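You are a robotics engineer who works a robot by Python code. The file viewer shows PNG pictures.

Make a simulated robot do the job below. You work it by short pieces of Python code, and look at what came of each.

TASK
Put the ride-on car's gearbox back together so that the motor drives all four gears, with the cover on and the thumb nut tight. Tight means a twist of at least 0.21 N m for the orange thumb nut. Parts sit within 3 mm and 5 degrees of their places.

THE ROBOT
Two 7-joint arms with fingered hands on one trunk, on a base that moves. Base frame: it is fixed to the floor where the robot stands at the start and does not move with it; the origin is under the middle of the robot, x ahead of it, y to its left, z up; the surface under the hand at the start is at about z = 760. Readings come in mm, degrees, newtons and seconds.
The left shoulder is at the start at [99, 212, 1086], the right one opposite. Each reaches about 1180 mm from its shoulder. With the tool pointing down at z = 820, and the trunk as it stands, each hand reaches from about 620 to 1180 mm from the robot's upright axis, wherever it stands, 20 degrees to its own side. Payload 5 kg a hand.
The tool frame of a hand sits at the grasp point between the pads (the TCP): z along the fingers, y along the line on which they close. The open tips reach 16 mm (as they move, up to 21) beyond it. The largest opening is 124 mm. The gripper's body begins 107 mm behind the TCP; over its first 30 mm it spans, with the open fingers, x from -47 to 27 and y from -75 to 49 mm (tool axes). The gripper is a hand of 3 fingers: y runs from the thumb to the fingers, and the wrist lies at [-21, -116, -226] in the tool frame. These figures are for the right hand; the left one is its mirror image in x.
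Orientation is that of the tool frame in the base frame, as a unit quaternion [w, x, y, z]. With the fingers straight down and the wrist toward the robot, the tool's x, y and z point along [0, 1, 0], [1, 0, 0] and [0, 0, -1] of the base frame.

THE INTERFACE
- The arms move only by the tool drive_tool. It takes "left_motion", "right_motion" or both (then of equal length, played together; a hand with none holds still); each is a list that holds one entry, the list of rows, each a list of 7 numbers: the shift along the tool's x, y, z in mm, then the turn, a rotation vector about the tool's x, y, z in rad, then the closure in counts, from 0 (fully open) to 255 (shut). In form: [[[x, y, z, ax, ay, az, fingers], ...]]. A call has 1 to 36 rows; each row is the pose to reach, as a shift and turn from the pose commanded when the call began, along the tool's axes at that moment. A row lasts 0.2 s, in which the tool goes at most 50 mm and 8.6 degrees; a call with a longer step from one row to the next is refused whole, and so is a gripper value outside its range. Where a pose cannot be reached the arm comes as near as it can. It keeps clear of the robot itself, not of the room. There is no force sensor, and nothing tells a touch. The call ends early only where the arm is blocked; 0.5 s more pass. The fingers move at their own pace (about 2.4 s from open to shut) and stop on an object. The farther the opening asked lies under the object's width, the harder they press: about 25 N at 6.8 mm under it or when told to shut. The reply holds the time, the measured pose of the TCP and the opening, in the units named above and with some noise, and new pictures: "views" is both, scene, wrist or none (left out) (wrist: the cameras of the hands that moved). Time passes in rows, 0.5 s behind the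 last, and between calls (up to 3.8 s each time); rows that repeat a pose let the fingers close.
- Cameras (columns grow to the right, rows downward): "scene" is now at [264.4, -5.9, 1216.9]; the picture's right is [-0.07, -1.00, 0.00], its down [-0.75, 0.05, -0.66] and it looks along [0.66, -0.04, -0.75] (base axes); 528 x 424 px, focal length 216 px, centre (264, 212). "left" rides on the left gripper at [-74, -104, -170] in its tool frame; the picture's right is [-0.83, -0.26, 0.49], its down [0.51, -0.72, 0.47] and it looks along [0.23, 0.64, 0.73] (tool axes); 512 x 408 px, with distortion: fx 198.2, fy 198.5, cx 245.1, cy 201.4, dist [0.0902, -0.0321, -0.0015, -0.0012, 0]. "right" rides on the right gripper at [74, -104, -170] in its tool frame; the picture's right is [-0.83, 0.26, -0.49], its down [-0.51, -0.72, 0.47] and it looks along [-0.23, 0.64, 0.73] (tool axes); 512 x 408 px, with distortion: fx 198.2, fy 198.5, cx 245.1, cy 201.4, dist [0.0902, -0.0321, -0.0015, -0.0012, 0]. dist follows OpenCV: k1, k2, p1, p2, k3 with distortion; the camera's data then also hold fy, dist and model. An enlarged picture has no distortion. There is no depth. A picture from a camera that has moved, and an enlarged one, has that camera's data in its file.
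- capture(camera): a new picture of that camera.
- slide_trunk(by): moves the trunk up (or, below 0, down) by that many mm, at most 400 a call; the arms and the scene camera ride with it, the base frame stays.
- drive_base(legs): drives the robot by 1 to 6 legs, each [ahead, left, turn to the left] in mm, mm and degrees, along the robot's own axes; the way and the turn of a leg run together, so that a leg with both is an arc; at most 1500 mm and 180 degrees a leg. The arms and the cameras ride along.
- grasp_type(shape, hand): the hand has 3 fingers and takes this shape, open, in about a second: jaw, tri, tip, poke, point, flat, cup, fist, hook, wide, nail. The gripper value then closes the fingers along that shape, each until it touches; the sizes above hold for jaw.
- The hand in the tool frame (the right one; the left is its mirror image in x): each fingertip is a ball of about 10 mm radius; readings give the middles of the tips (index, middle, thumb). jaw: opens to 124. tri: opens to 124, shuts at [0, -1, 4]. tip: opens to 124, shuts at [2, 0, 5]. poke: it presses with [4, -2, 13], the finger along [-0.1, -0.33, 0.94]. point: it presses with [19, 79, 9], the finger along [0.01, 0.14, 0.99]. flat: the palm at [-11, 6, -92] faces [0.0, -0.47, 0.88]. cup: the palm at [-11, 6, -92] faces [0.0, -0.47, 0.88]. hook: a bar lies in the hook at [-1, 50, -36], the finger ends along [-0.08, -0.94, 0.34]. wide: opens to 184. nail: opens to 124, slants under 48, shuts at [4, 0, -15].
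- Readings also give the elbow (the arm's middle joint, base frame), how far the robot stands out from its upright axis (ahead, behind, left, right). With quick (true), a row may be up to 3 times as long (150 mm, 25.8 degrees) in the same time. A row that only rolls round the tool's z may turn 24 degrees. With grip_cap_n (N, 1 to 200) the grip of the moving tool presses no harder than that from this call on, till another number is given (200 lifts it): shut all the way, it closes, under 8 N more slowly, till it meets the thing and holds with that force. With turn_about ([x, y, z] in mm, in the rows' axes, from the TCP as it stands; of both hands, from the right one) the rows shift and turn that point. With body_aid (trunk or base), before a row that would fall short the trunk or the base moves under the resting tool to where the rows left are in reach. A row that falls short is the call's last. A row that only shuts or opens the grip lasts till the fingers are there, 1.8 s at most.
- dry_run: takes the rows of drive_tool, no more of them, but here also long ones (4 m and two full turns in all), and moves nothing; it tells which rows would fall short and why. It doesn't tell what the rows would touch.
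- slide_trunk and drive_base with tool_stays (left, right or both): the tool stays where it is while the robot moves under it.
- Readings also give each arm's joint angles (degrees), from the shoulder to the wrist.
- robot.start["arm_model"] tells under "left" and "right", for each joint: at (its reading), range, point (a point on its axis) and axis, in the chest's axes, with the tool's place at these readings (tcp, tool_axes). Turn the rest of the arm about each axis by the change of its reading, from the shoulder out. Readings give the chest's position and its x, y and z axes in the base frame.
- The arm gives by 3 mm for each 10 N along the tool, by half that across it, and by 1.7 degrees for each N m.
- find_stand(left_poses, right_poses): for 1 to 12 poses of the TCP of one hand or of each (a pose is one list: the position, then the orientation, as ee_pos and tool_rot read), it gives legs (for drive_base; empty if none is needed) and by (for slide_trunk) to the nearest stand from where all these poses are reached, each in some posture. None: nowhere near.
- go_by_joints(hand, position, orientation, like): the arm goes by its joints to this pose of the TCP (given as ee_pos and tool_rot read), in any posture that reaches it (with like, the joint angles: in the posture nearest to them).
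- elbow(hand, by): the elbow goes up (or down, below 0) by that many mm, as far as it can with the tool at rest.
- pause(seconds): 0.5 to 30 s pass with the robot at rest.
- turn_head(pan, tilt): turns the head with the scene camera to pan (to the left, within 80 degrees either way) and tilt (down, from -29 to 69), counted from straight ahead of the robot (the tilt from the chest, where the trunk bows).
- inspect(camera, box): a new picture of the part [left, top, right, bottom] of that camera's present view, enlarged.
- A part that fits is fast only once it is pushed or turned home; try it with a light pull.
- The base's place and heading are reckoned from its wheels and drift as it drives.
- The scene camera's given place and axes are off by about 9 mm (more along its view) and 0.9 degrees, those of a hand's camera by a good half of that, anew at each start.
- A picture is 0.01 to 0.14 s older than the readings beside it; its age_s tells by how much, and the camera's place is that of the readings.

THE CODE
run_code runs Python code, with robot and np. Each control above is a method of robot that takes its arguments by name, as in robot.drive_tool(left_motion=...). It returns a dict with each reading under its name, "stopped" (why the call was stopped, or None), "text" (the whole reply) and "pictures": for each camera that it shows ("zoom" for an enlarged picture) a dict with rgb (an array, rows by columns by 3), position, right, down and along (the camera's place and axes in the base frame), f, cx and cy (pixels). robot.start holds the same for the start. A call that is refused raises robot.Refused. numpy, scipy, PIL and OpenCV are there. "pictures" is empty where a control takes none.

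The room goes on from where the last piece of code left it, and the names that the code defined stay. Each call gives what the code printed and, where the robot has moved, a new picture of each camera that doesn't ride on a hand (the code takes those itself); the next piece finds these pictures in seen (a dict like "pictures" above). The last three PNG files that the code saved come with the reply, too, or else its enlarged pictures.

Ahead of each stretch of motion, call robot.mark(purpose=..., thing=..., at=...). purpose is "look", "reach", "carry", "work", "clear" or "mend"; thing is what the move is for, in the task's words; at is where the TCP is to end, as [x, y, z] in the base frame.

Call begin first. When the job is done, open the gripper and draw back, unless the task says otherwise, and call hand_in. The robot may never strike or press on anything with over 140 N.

Request:
begin()

```text
The code runs in /workdir/runs/start0.
clock: 0.0
left_ee_pos: [730.4, 294.9, 1098.4]
left_tool_rot: [0.0, 0.707, 0.707, 0.0]
left_finger_gap: 123.5
left_shape: jaw
left_fingertips: [[-8.7, 71.1, 4.6], [16.4, 70.9, 5.6], [-0.2, -72.2, 1.4]]
left_joint angles: [103.3, 43.9, -24.4, 111.6, 56.3, -115.2, 36.0]
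left_elbow: [438.6, 533.8, 978.7]
right_ee_pos: [661.0, -359.1, 1145.5]
right_tool_rot: [0.0, 0.707, 0.707, 0.0]
right_finger_gap: 123.6
right_shape: jaw
right_fingertips: [[9.0, 71.6, 3.8], [-16.4, 71.3, 4.9], [0.3, -72.0, 2.0]]
right_joint angles: [111.3, 60.5, -30.4, 115.0, -106.8, 109.4, -140.9]
right_elbow: [350.6, -618.3, 1051.5]
trunk travel left (down, up): [-275.0, 288.0]
robot x, y, heading: [2.5, -2.1, -0.2]
stands out: [826.0, 297.0, 629.0, 715.0]
chest position: [83.4, 0.5, 1096.8]
chest axes: [[0.8074, 0.0, -0.59], [0.0, 1.0, 0.0], [0.59, 0.0, 0.8074]]
head pan, tilt: [-3.9, 48.5]
at 0 s; pictures: scene
```

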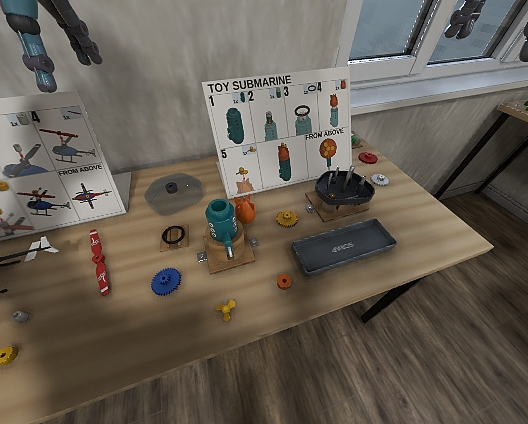

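```python
print(robot.start.keys())
for k,v in robot.start.items():
    if k not in('pictures','text'): print(k,v)
p=robot.start['pictures']['scene']
print({k:v for k,v in p.items() if k!='rgb'})
from PIL import Image
def zoom(cam,box,name):
    r=robot.inspect(camera=cam,box=box)
    z=r['pictures']['zoom']
    Image.fromarray(z['rgb']).save(name+'.png')
    return z
z1=zoom('scene',[290,130,410,226],'z1'); print(z1['rgb'].shape, {k:v for k,v in z1.items() if k!='rgb'})
z2=zoom('scene',[130,160,310,330],'z2')
z3=zoom('scene',[0,200,170,380],'z3')
```

```text
dict_keys(['stopped', 'text', 'clock', 'left_ee_pos', 'left_tool_rot', 'left_finger_gap', 'left_shape', 'left_fingertips', 'left_joint angles', 'left_elbow', 'right_ee_pos', 'right_tool_rot', 'right_finger_gap', 'right_shape', 'right_fingertips', 'right_joint angles', 'right_elbow', 'trunk travel left (down, up)', 'robot x, y, heading', 'stands out', 'chest position', 'chest axes', 'head pan, tilt', 'pictures', 'arm_model'])
stopped None
clock 0.0
left_ee_pos [730.4, 294.9, 1098.4]
left_tool_rot [0.0, 0.707, 0.707, 0.0]
left_finger_gap 123.5
left_shape jaw
left_fingertips [[-8.7, 71.1, 4.6], [16.4, 70.9, 5.6], [-0.2, -72.2, 1.4]]
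left_joint angles [103.3, 43.9, -24.4, 111.6, 56.3, -115.2, 36.0]
left_elbow [438.6, 533.8, 978.7]
right_ee_pos [661.0, -359.1, 1145.5]
right_tool_rot [0.0, 0.707, 0.707, 0.0]
right_finger_gap 123.6
right_shape jaw
right_fingertips [[9.0, 71.6, 3.8], [-16.4, 71.3, 4.9], [0.3, -72.0, 2.0]]
right_joint angles [111.3, 60.5, -30.4, 115.0, -106.8, 109.4, -140.9]
right_elbow [350.6, -618.3, 1051.5]
trunk travel left (down, up) [-275.0, 288.0]
robot x, y, heading [2.5, -2.1, -0.2]
stands out [826.0, 297.0, 629.0, 715.0]
chest position [83.4, 0.5, 1096.8]
chest axes [[0.8074, 0.0, -0.59], [0.0, 1.0, 0.0], [0.59, 0.0, 0.8074]]
head pan, tilt [-3.9, 48.5]
arm_model {'left': {'at': [103.32, 43.91, -24.39, 111.64, 56.34, -115.17, 36.03], 'range': [[-66.0, 170.0], [-23.0, 147.0], [-147.0, 147.0], [2.0, 144.0], [-164.0, 164.0], [-115.0, 115.0], [-172.0, 172.0]], 'point': [[20.0, 127.9, 0.0], [20.0, 211.7, 0.0], [120.6, 311.3, 23.8], [357.9, 532.8, 113.6], [354.7, 476.8, 248.2], [296.3, 317.0, 495.6], [348.9, 317.0, 479.6]], 'axis': [[0.0, -1.0, 0.0], [-0.2304, 0.0, 0.9731], [-0.7011, -0.6935, -0.166], [0.7098, -0.6561, -0.2564], [0.1945, 0.5323, -0.8239], [-0.1702, -0.8089, -0.5628], [-0.957, -0.0004, 0.2899]], 'slides': [False, False, False, False, False, False, False], 'tcp': [522.8, 295.7, 381.8], 'tool_axes': [[-0.0004, 1.0, -0.0001], [0.8075, 0.0004, 0.5898], [0.5898, 0.0002, -0.8075]]}, 'right': {'at': [111.33, 60.45, -30.45, 115.02, -106.84, 109.42, -140.92], 'range': [[-66.0, 170.0], [-23.0, 147.0], [-147.0, 147.0], [2.0, 144.0], [-164.0, 164.0], [-115.0, 115.0], [-172.0, 172.0]], 'point': [[20.0, -128.0, 0.0], [20.0, -211.7, 0.0], [85.9, -336.6, 25.7], [243.2, -618.9, 120.4], [244.6, -559.5, 253.5], [212.7, -381.0, 492.9], [265.4, -381.0, 477.0]], 'axis': [[0.0, -1.0, 0.0], [0.3637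, 0.0, -0.9315], [0.4594, -0.87, 0.1794], [-0.8829, -0.4251, 0.1992], [-0.1063, 0.5944, 0.7971], [-0.1819, 0.7765, -0.6033], [0.9573, -0.0004, -0.2891]], 'slides': [False, False, False, False, False, False, False], 'tcp': [439.3, -359.7, 379.3], 'tool_axes': [[0.0005, 1.0, 0.0003], [0.807, -0.0005, 0.5905], [0.5905, -0.0001, -0.807]]}}
{'position': array([ 264.4,   -5.9, 1216.9]), 'right': array([-0.0678, -0.9977,  0.    ]), 'down': array([-0.7471,  0.0508, -0.6628]), 'along': array([ 0.6612, -0.045 , -0.7488]), 'f': 216.4, 'cx': 264.0, 'cy': 212.0, 'age_s': 0.036}
(424, 528, 3) {'position': array([ 264.4,   -5.9, 1216.9]), 'right': array([-0.0678, -0.9977,  0.    ]), 'down': array([-0.7471,  0.0508, -0.6628]), 'along': array([ 0.6612, -0.045 , -0.7488]), 'f': 952.0, 'cx': -114.4, 'cy': 361.6, 'age_s': 0.036}
at 0 s; pictures: z1.png, z2.png, z3.png
```

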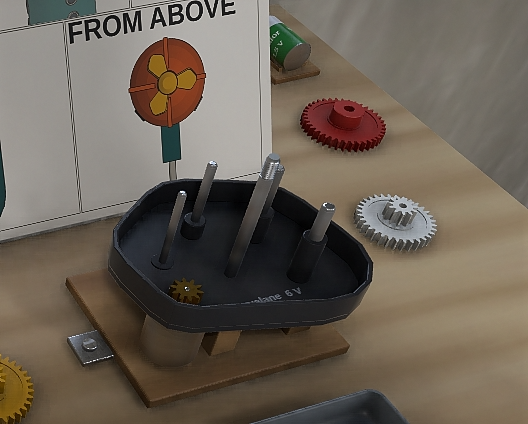

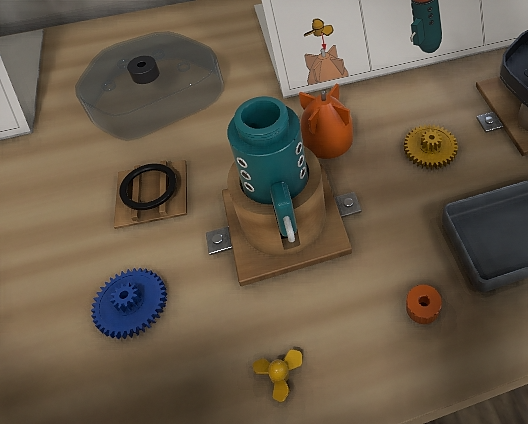

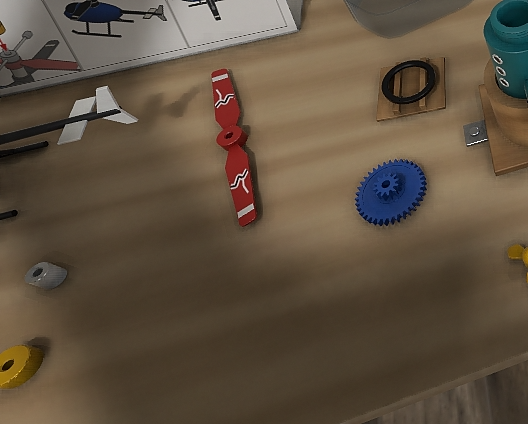

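```python
import cv2
def big(z,name,s=2):
    im=cv2.resize(z['rgb'],None,fx=s,fy=s,interpolation=cv2.INTER_CUBIC)
    Image.fromarray(im).save(name+'.png')
def zm(cam,cx,cy,w=88):
    W,H=(528,424) if cam=='scene' else (512,408)
    h=w*H/W
    x0=min(max(cx-w/2,0),W-w); y0=min(max(cy-h/2,0),H-h)
    return robot.inspect(camera=cam,box=[x0,y0,x0+w,y0+h])['pictures']['zoom']
zA=zm('scene',345,190); big(zA,'a')
L=robot.capture(camera='left')['pictures']['left']; R=robot.capture(camera='right')['pictures']['right']
big(L,'l'); big(R,'r')
print({k:v for k,v in R.items() if k!='rgb'})
```

```text
{'position': array([ 557.8, -284.6, 1314.9]), 'right': array([ 0.261 , -0.8296,  0.4936]), 'down': array([-0.7202, -0.5078, -0.4727]), 'along': array([ 0.6429, -0.2321, -0.73  ]), 'f': 198.2, 'cx': 245.1, 'cy': 201.4, 'fy': 198.5, 'dist': array([ 0.0902, -0.0321, -0.0015, -0.0012,  0.    ]), 'model': 'radial', 'age_s': 0.032}
at 0 s; pictures: a.png, l.png, r.png
```

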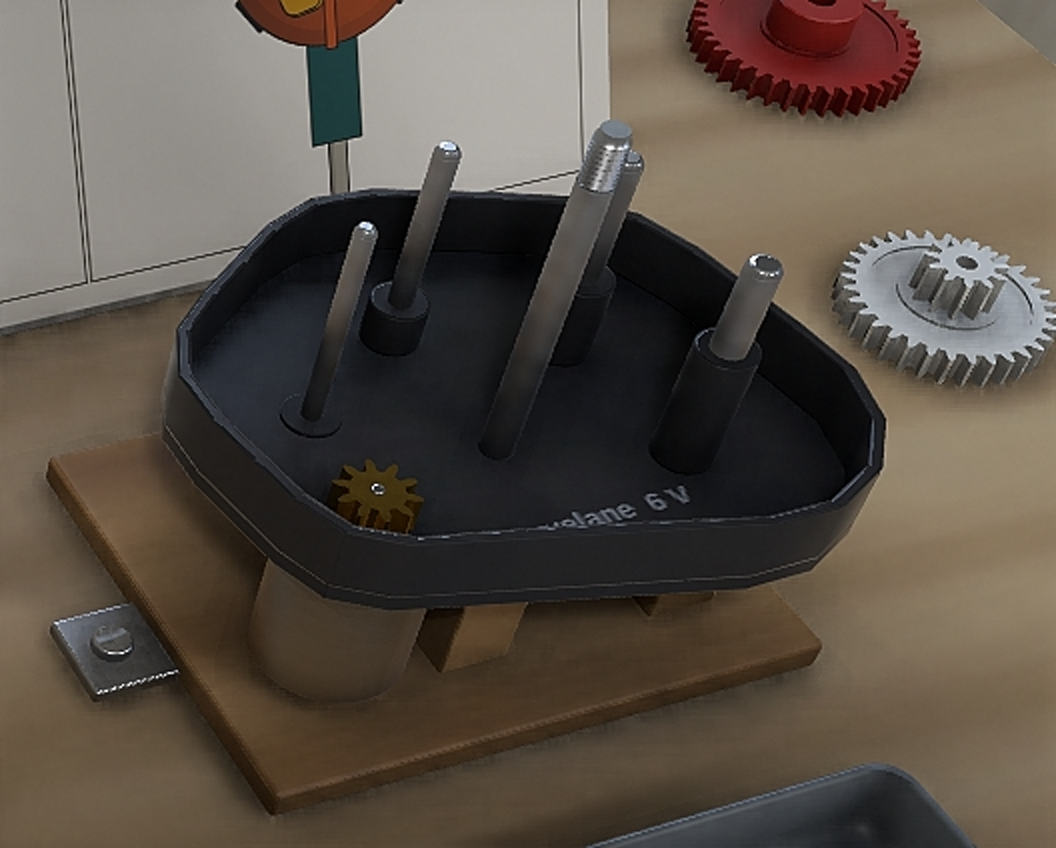

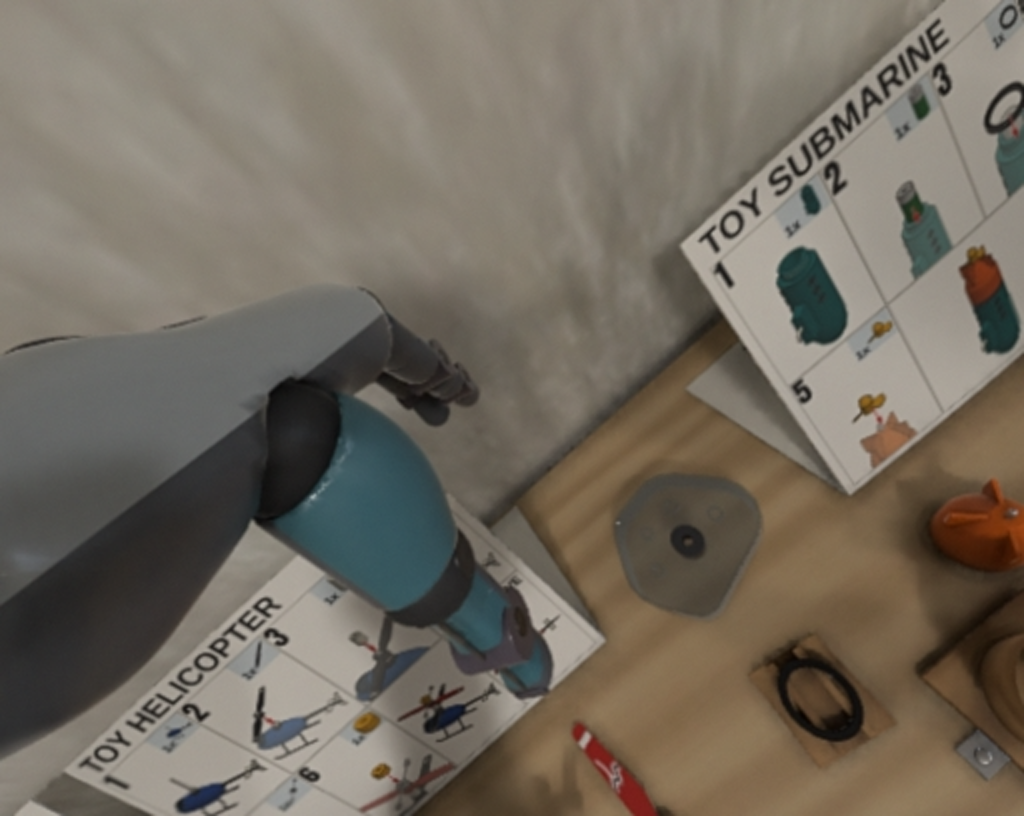

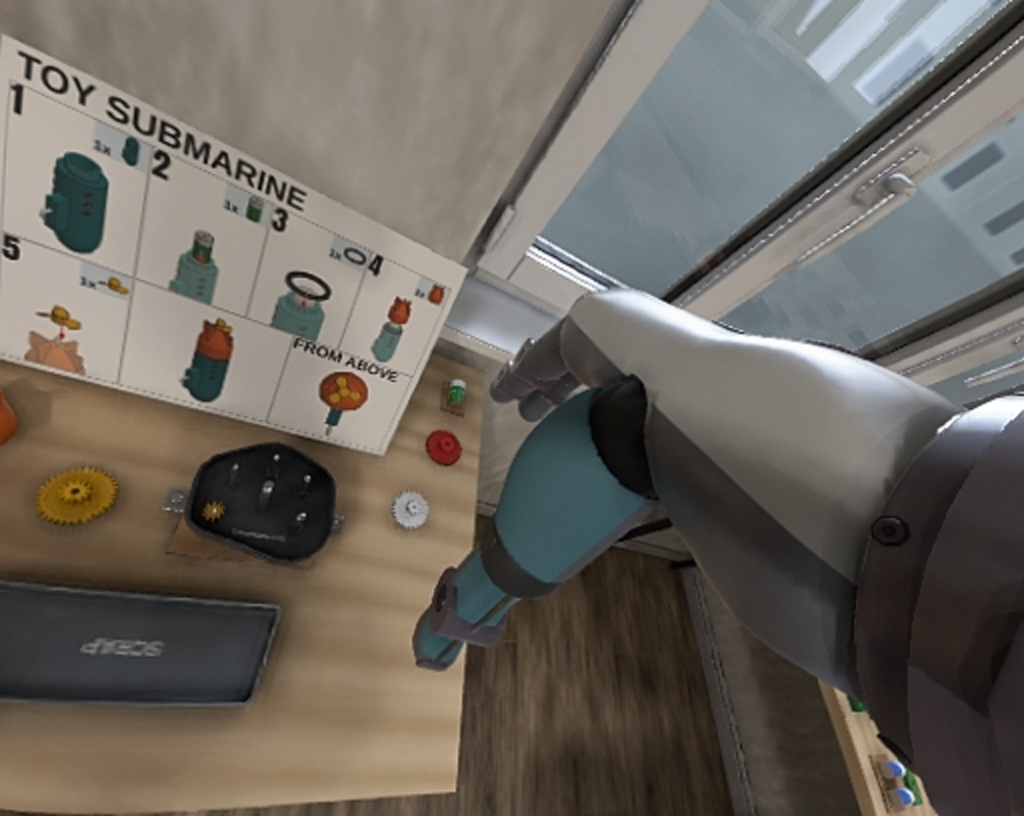

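```python
zRA=zm('right',131,251,86); big(zRA,'a')
zRB=zm('right',210,235,86); big(zRB,'b')
zLC=zm('left',344,272,100); big(zLC,'c')
for z in (zRA,zRB,zLC): print(z['rgb'].shape,{k:v for k,v in z.items() if k!='rgb'})
```

```text
(410, 512, 3) {'position': array([ 557.8, -284.6, 1314.9]), 'right': array([ 0.261 , -0.8296,  0.4936]), 'down': array([-0.7202, -0.5078, -0.4727]), 'along': array([ 0.6429, -0.2321, -0.73  ]), 'f': 1208.4, 'cx': 926.4, 'cy': -90.3, 'age_s': 0.032}
(410, 512, 3) {'position': array([ 557.8, -284.6, 1314.9]), 'right': array([ 0.261 , -0.8296,  0.4936]), 'down': array([-0.7202, -0.5078, -0.4727]), 'along': array([ 0.6429, -0.2321, -0.73  ]), 'f': 1194.9, 'cx': 464.4, 'cy': 3.9, 'age_s': 0.032}
(410, 512, 3) {'position': array([ 626.3,  221.3, 1269.1]), 'right': array([-0.2612, -0.8301, -0.4928]), 'down': array([-0.7217,  0.5069, -0.4714]), 'along': array([ 0.6411,  0.2325, -0.7315]), 'f': 1043.3, 'cx': -247.9, 'cy': -157.0, 'age_s': 0.049}
at 0 s; pictures: a.png, b.png, c.png
```

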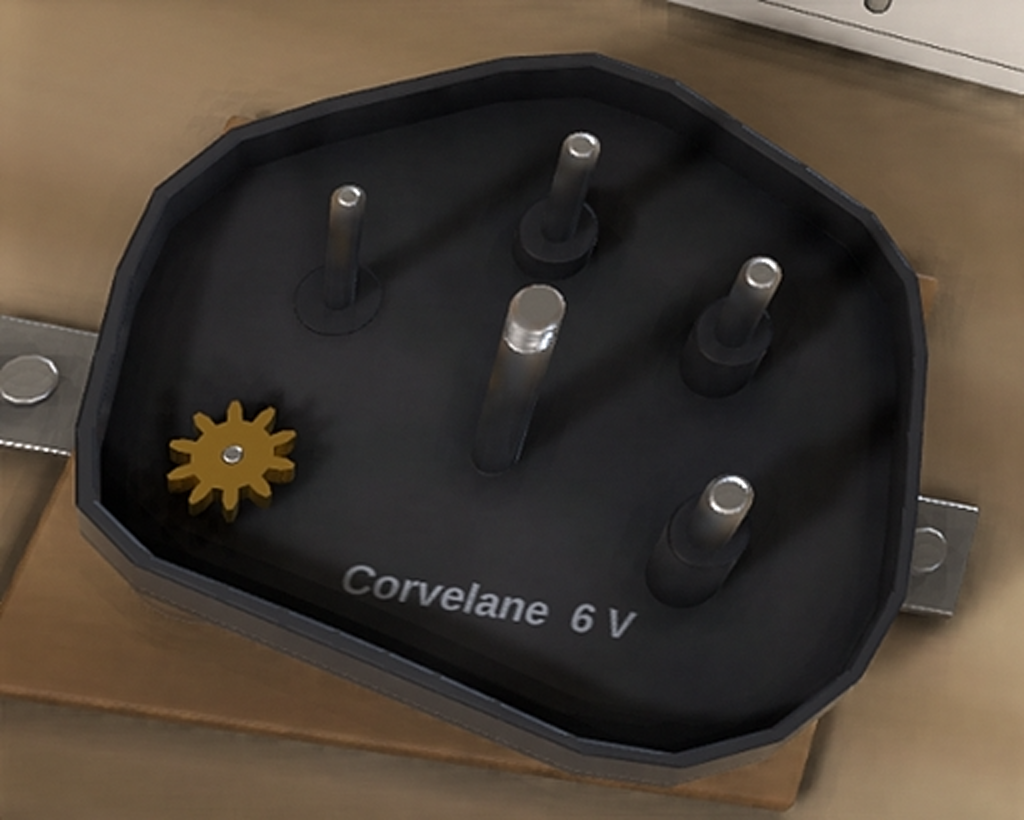

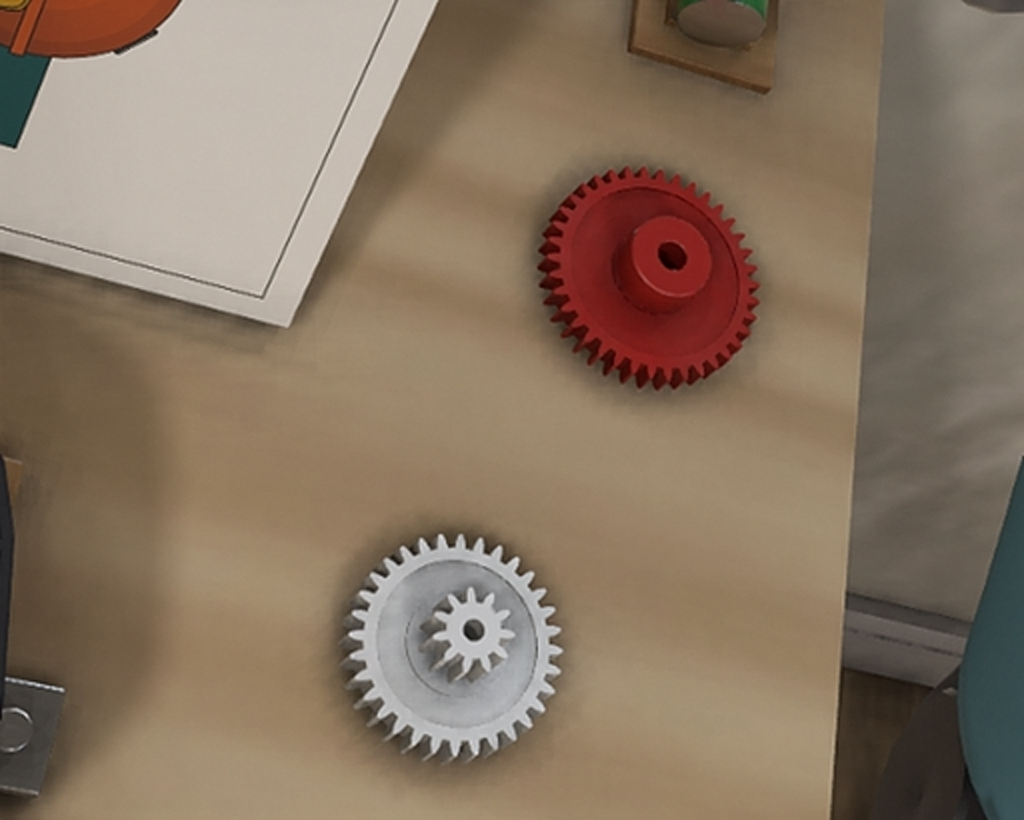

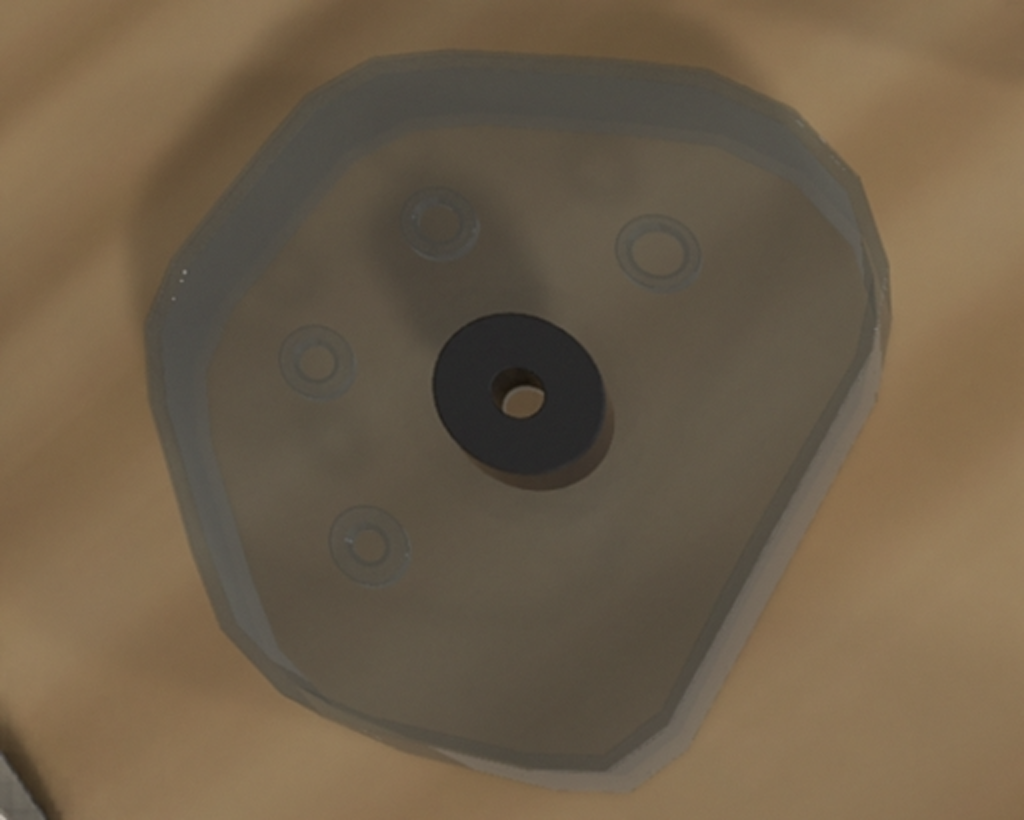

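```python
zRY=zm('right',42,248,84); big(zRY,'a')
zSB=zm('scene',166,281,60); big(zSB,'b')
zSY=zm('scene',287,218,50); big(zSY,'c')
```

```text
at 0 s; pictures: a.png, b.png, c.png
```

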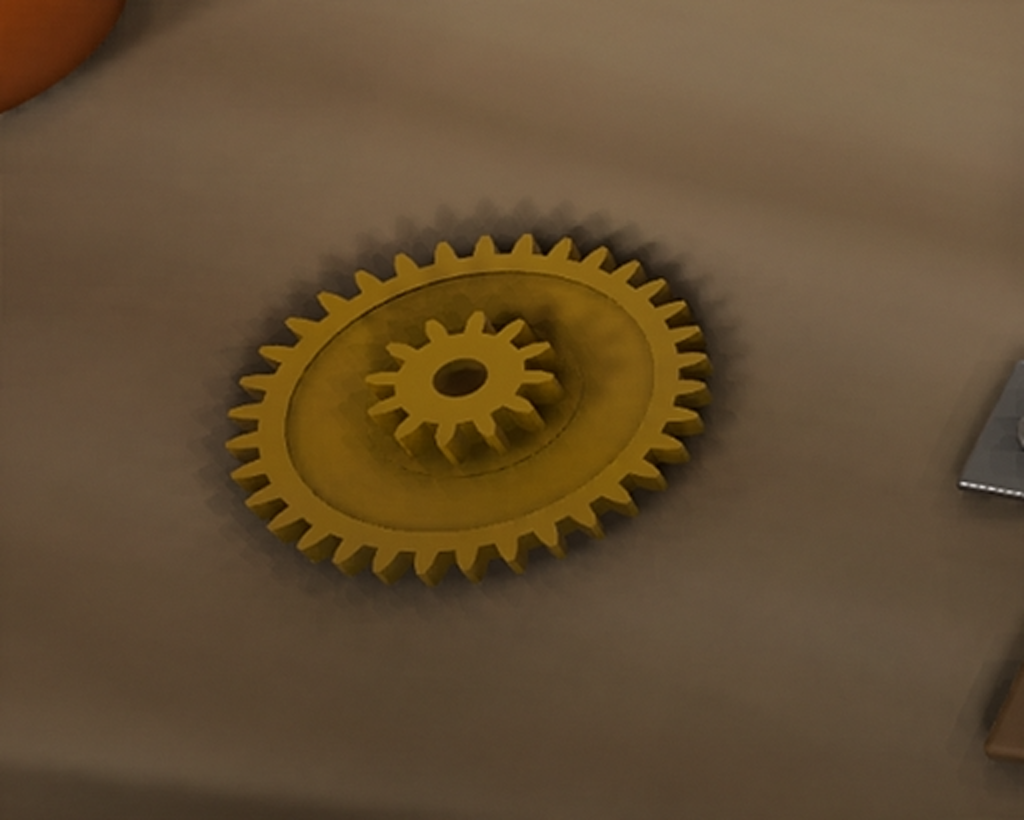

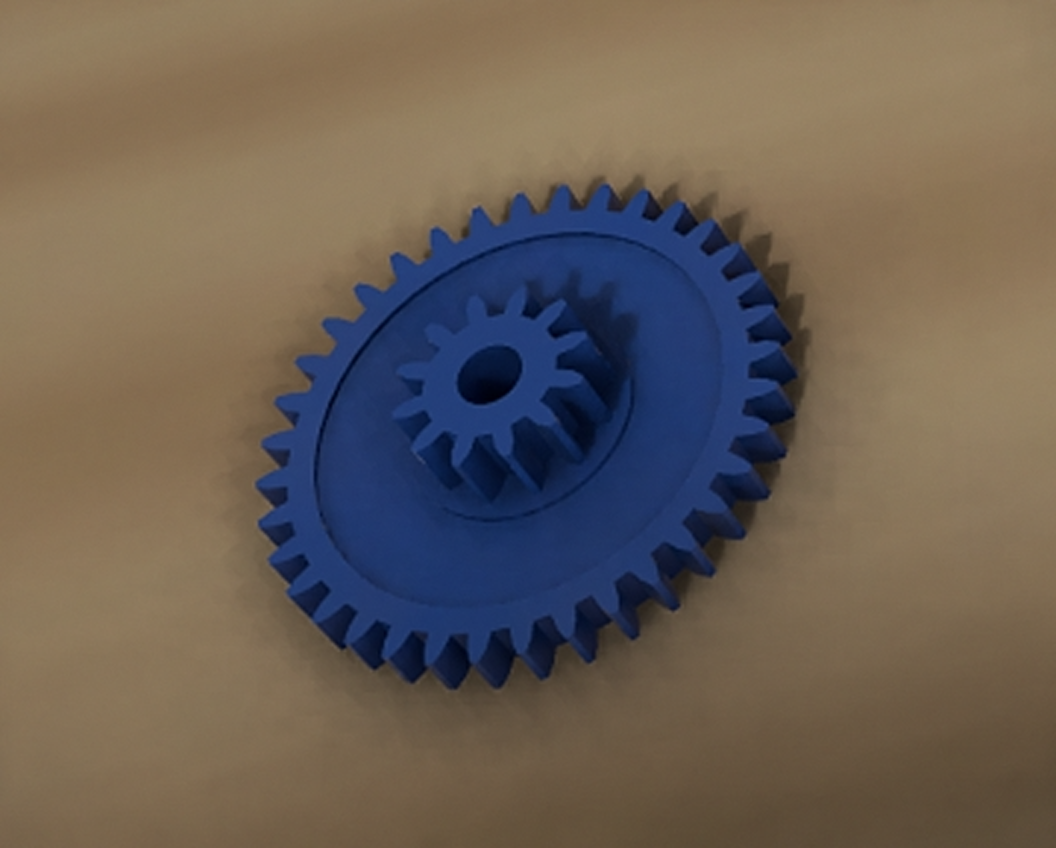

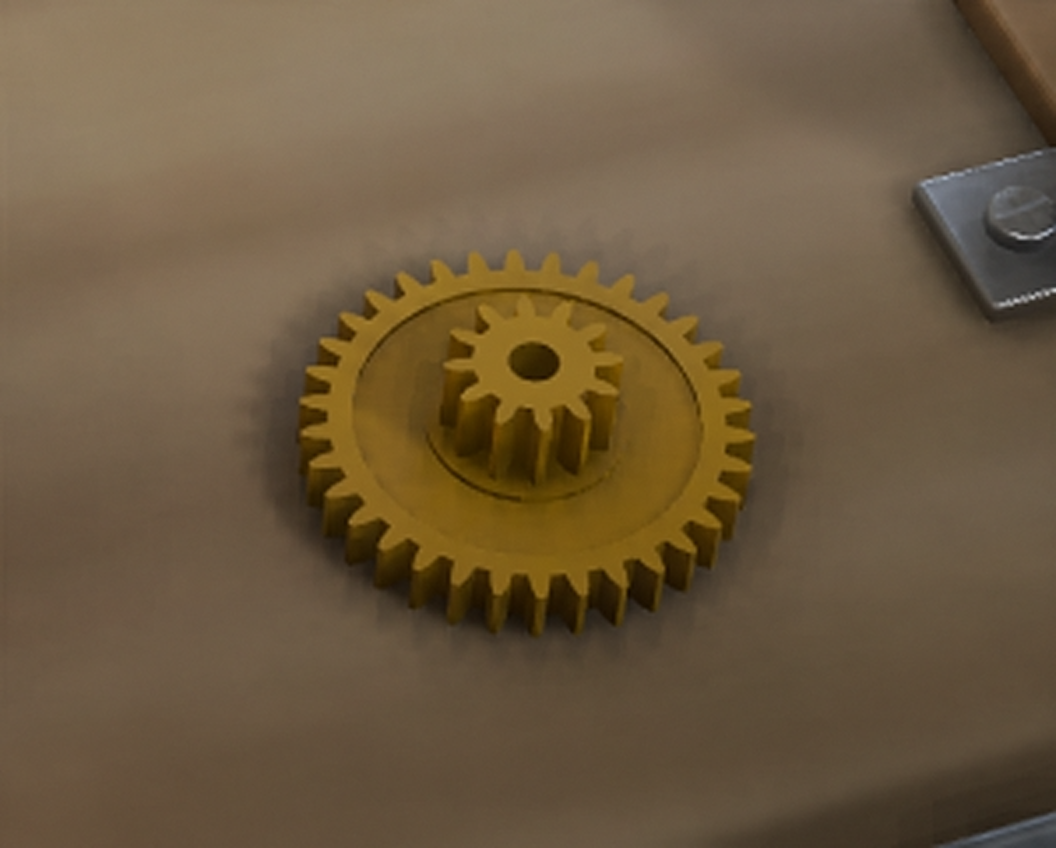

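```python
zSN=zm('scene',284,282,50); big(zSN,'a')
zSC=zm('scene',174,193,88); big(zSC,'b')
zSW=zm('scene',373,168,70); big(zSW,'c')
```

```text
at 0 s; pictures: a.png, b.png, c.png
```

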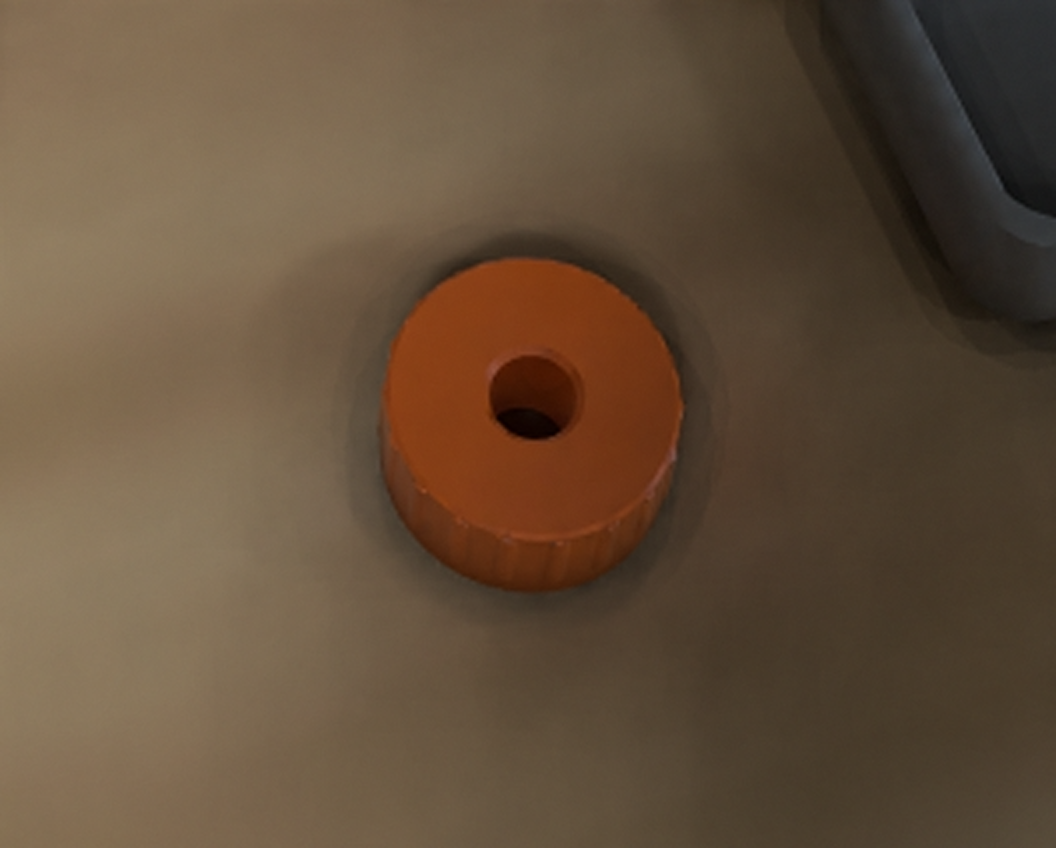

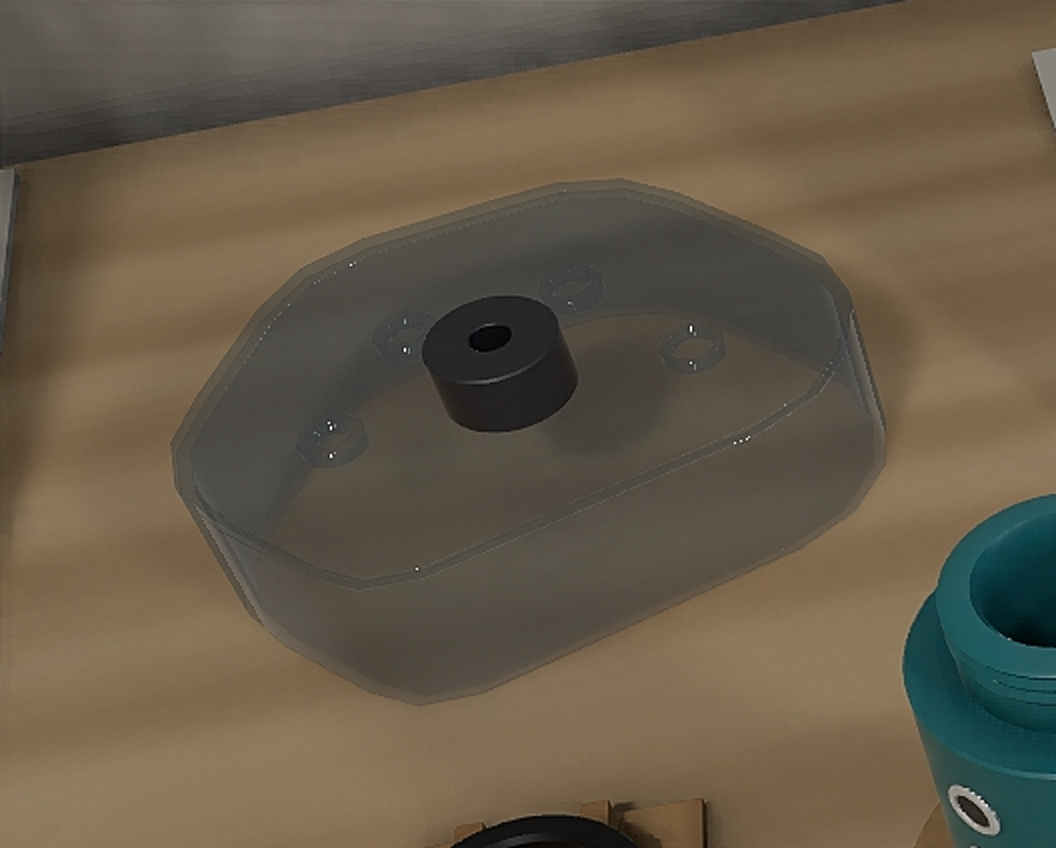

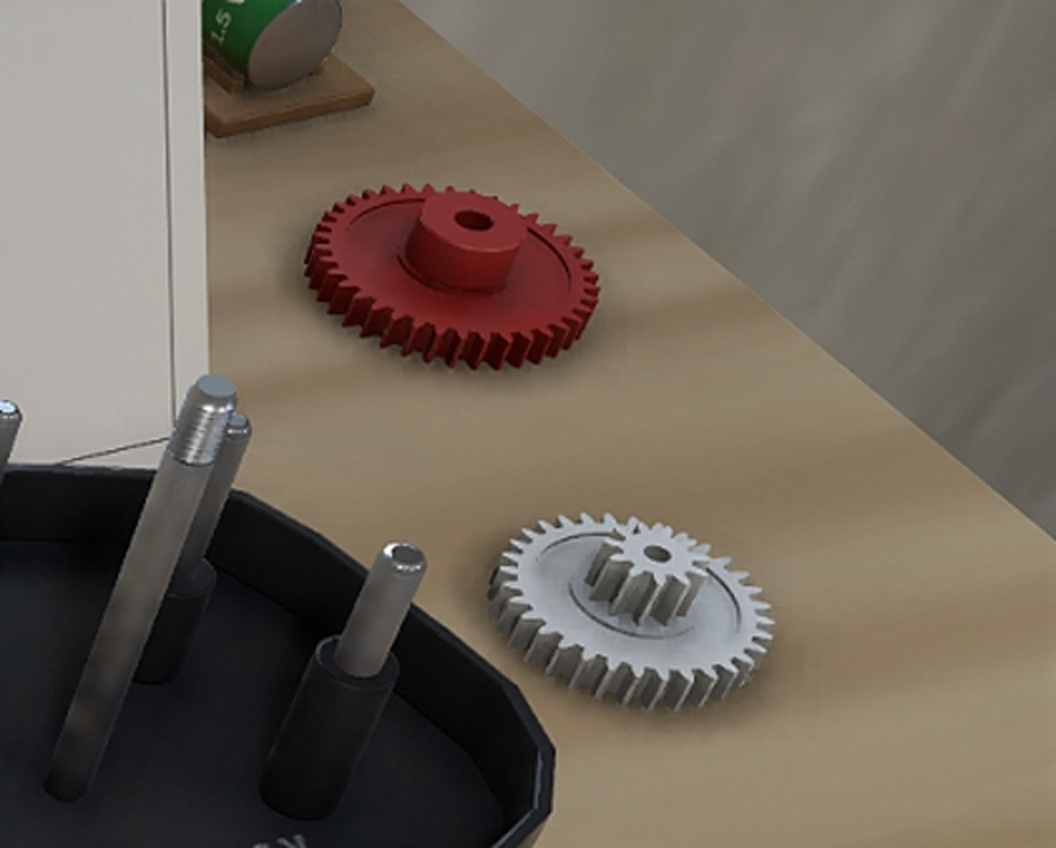

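```python
np.set_printoptions(precision=2,suppress=True,linewidth=150)
def ray(z,u,v,s=2):
    u=u/s; v=v/s
    d=z['along']+z['right']*(u-z['cx'])/z['f']+z['down']*(v-z['cy'])/z.get('fy',z['f'])
    return np.array(z['position'],float),d/np.linalg.norm(d)
def tri(*rays):
    A=np.zeros((3,3));b=np.zeros(3)
    for o,d in rays:
        M=np.eye(3)-np.outer(d,d);A+=M;b+=M@o
    p=np.linalg.solve(A,b)
    return p,[round(float(np.linalg.norm(np.cross(p-o,d))),2) for o,d in rays]
def onz(r,z):
    o,d=r; return o+d*(z-o[2])/d[2]
def proj(z,P,s=2):
    q=np.array(P,float)-z['position']
    w=q@z['along']
    return np.stack([(q@z['right']/w*z['f']+z['cx'])*s,(q@z['down']/w*z.get('fy',z['f'])+z['cy'])*s],-1)
obs0={'p1':[(zA,366,228),(zRA,348,195)],'p2':[(zA,449,149),(zRA,581,145)],'p3':[(zA,634,158),(zRA,763,272)],'p4':[(zA,766,264),(zRA,730,494)],
'stud':[(zA,614,131),(zRA,538,307)],'motor':[(zA,378,488),(zRA,232,454)],'p1b':[(zA,312,414),(zRA,339,297)],'studb':[(zA,497,447),(zRA,494,452)],
'p2b':[(zA,400,301),(zRA,558,229)],'p4b':[(zA,728,348),(zRA,707,531)],'screwL':[(zA,113,640),(zRA,28,379)],
'white':[(zSW,657,553),(zRB,473,629)],'red':[(zSW,474,219),(zRB,672,255)],'yellow':[(zSY,534,361),(zRY,460,377)],'cover':[(zSC,490,337),(zLC,518,392)]}
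P0={}
for k,o in obs0.items():
    P0[k],e=tri(*[ray(*x) for x in o]); print(k,P0[k],e)
for a,b in(('motor','p1'),('p1','p2'),('p2','p3'),('p3','p4')): print(a,b,np.linalg.norm((P0[a]-P0[b])[:2]))
print('blue',onz(ray(zSB,490,374),780),'nut',onz(ray(zSN,536,393),778))
```

```text
p1 [ 702.45 -206.39  864.37] [6.62, 6.62]
p2 [ 727.04 -231.65  865.69] [6.68, 6.68]
p3 [ 720.12 -269.96  866.88] [7.6, 7.6]
p4 [ 683.92 -285.65  865.62] [8.09, 8.09]
stud [ 688.21 -245.29  898.34] [6.89, 6.89]
motor [ 669.49 -210.13  818.18] [7.29, 7.29]
p1b [ 703.17 -206.46  809.63] [6.99, 6.99]
studb [ 689.56 -245.07  809.82] [7.77, 7.77]
p2b [ 727.88 -231.67  821.22] [6.76, 6.76]
p4b [ 683.54 -285.34  842.4 ] [8.0, 8.0]
screwL [ 680.91 -163.21  759.34] [6.89, 6.89]
white [ 780.35 -406.52  780.8 ] [8.52, 8.52]
red [ 896.52 -413.98  784.44] [7.18, 7.18]
yellow [650.07 -91.44 769.29] [6.27, 6.27]
cover [734.76 221.77 814.5 ] [0.22, 0.22]
motor p1 33.176030343140916
p1 p2 35.25348302206965
p2 p3 38.92888016483809
p3 p4 39.45578120743175
blue [477.52 192.65 780.  ] nut [455.85 -62.15 778.  ]
at 0 s; pictures: none, as the robot has not moved
```

```python
import time
from scipy.spatial.transform import Rotation as Rot
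def q2R(q): return Rot.from_quat([q[1],q[2],q[3],q[0]]).as_matrix()
def R2q(R):
    q=Rot.from_matrix(R).as_quat(); return [float(q[3]),float(q[0]),float(q[1]),float(q[2])]
Rdown=np.array([[0,1,0],[1,0,0],[0,0,-1.]]).T
def Ryaw(deg): return Rot.from_euler('z',deg,degrees=True).as_matrix()@Rdown
def pose(p,yaw): return [float(x) for x in p]+R2q(Ryaw(yaw))
T={'white':(780,-406,780),'red':(896,-414,780),'yellow':(650,-91,780),'blue':(477,193,780),'nut':(456,-62,775),'cover':(735,222,815),'box':(700,-240,830),'boxhi':(700,-240,940)}
for k,p in T.items():
    for yaw in (-30,0,30,60,90):
        r=robot.find_stand(right_poses=[pose(p,yaw)])
        print(k,yaw,r['text'][:200].replace('\n',' | '))
big(zm('scene',55,45,120),'a'); big(zm('scene',470,35,88),'b'); big(zm('right',245,260,190),'c')
```

```text
white -30 legs: [] | by: 0.0
white 0 legs: [] | by: 0.0
white 30 legs: [] | by: 0.0
white 60 legs: [] | by: 0.0
white 90 legs: [[75.0, 0.0, 0.0]] | by: 0.0
red -30 legs: [] | by: 0.0
red 0 legs: [] | by: 0.0
red 30 legs: [] | by: -100.0
red 60 legs: [[75.0, -75.0, 0.0]] | by: 0.0
red 90 legs: [[150.0, -75.0, 0.0]] | by: 0.0
yellow -30 legs: [] | by: 0.0
yellow 0 legs: [] | by: 0.0
yellow 30 legs: [] | by: 0.0
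yellow 60 legs: [] | by: 0.0
yellow 90 legs: [] | by: 0.0
blue -30 legs: [] | by: 0.0
blue 0 legs: [] | by: 0.0
blue 30 legs: [] | by: 0.0
blue 60 legs: [] | by: 0.0
blue 90 legs: [] | by: 0.0
nut -30 legs: [] | by: 100.0
nut 0 legs: [] | by: 200.0
nut 30 legs: [[-75.0, 0.0, 0.0]] | by: 0.0
nut 60 legs: [] | by: 100.0
nut 90 legs: [] | by: 0.0
cover -30 legs: [] | by: 0.0
cover 0 legs: [] | by: 0.0
cover 30 legs: [] | by: 0.0
cover 60 legs: [] | by: 0.0
cover 90 legs: [] | by: 0.0
box -30 legs: [] | by: 0.0
box 0 legs: [] | by: 0.0
box 30 legs: [] | by: 0.0
box 60 legs: [] | by: 0.0
box 90 legs: [] | by: 0.0
boxhi -30 legs: [] | by: 0.0
boxhi 0 legs: [] | by: 0.0
boxhi 30 legs: [] | by: 0.0
boxhi 60 legs: [] | by: 0.0
boxhi 90 legs: [] | by: 0.0
at 0 s; pictures: scene, a.png, b.png, c.png
```

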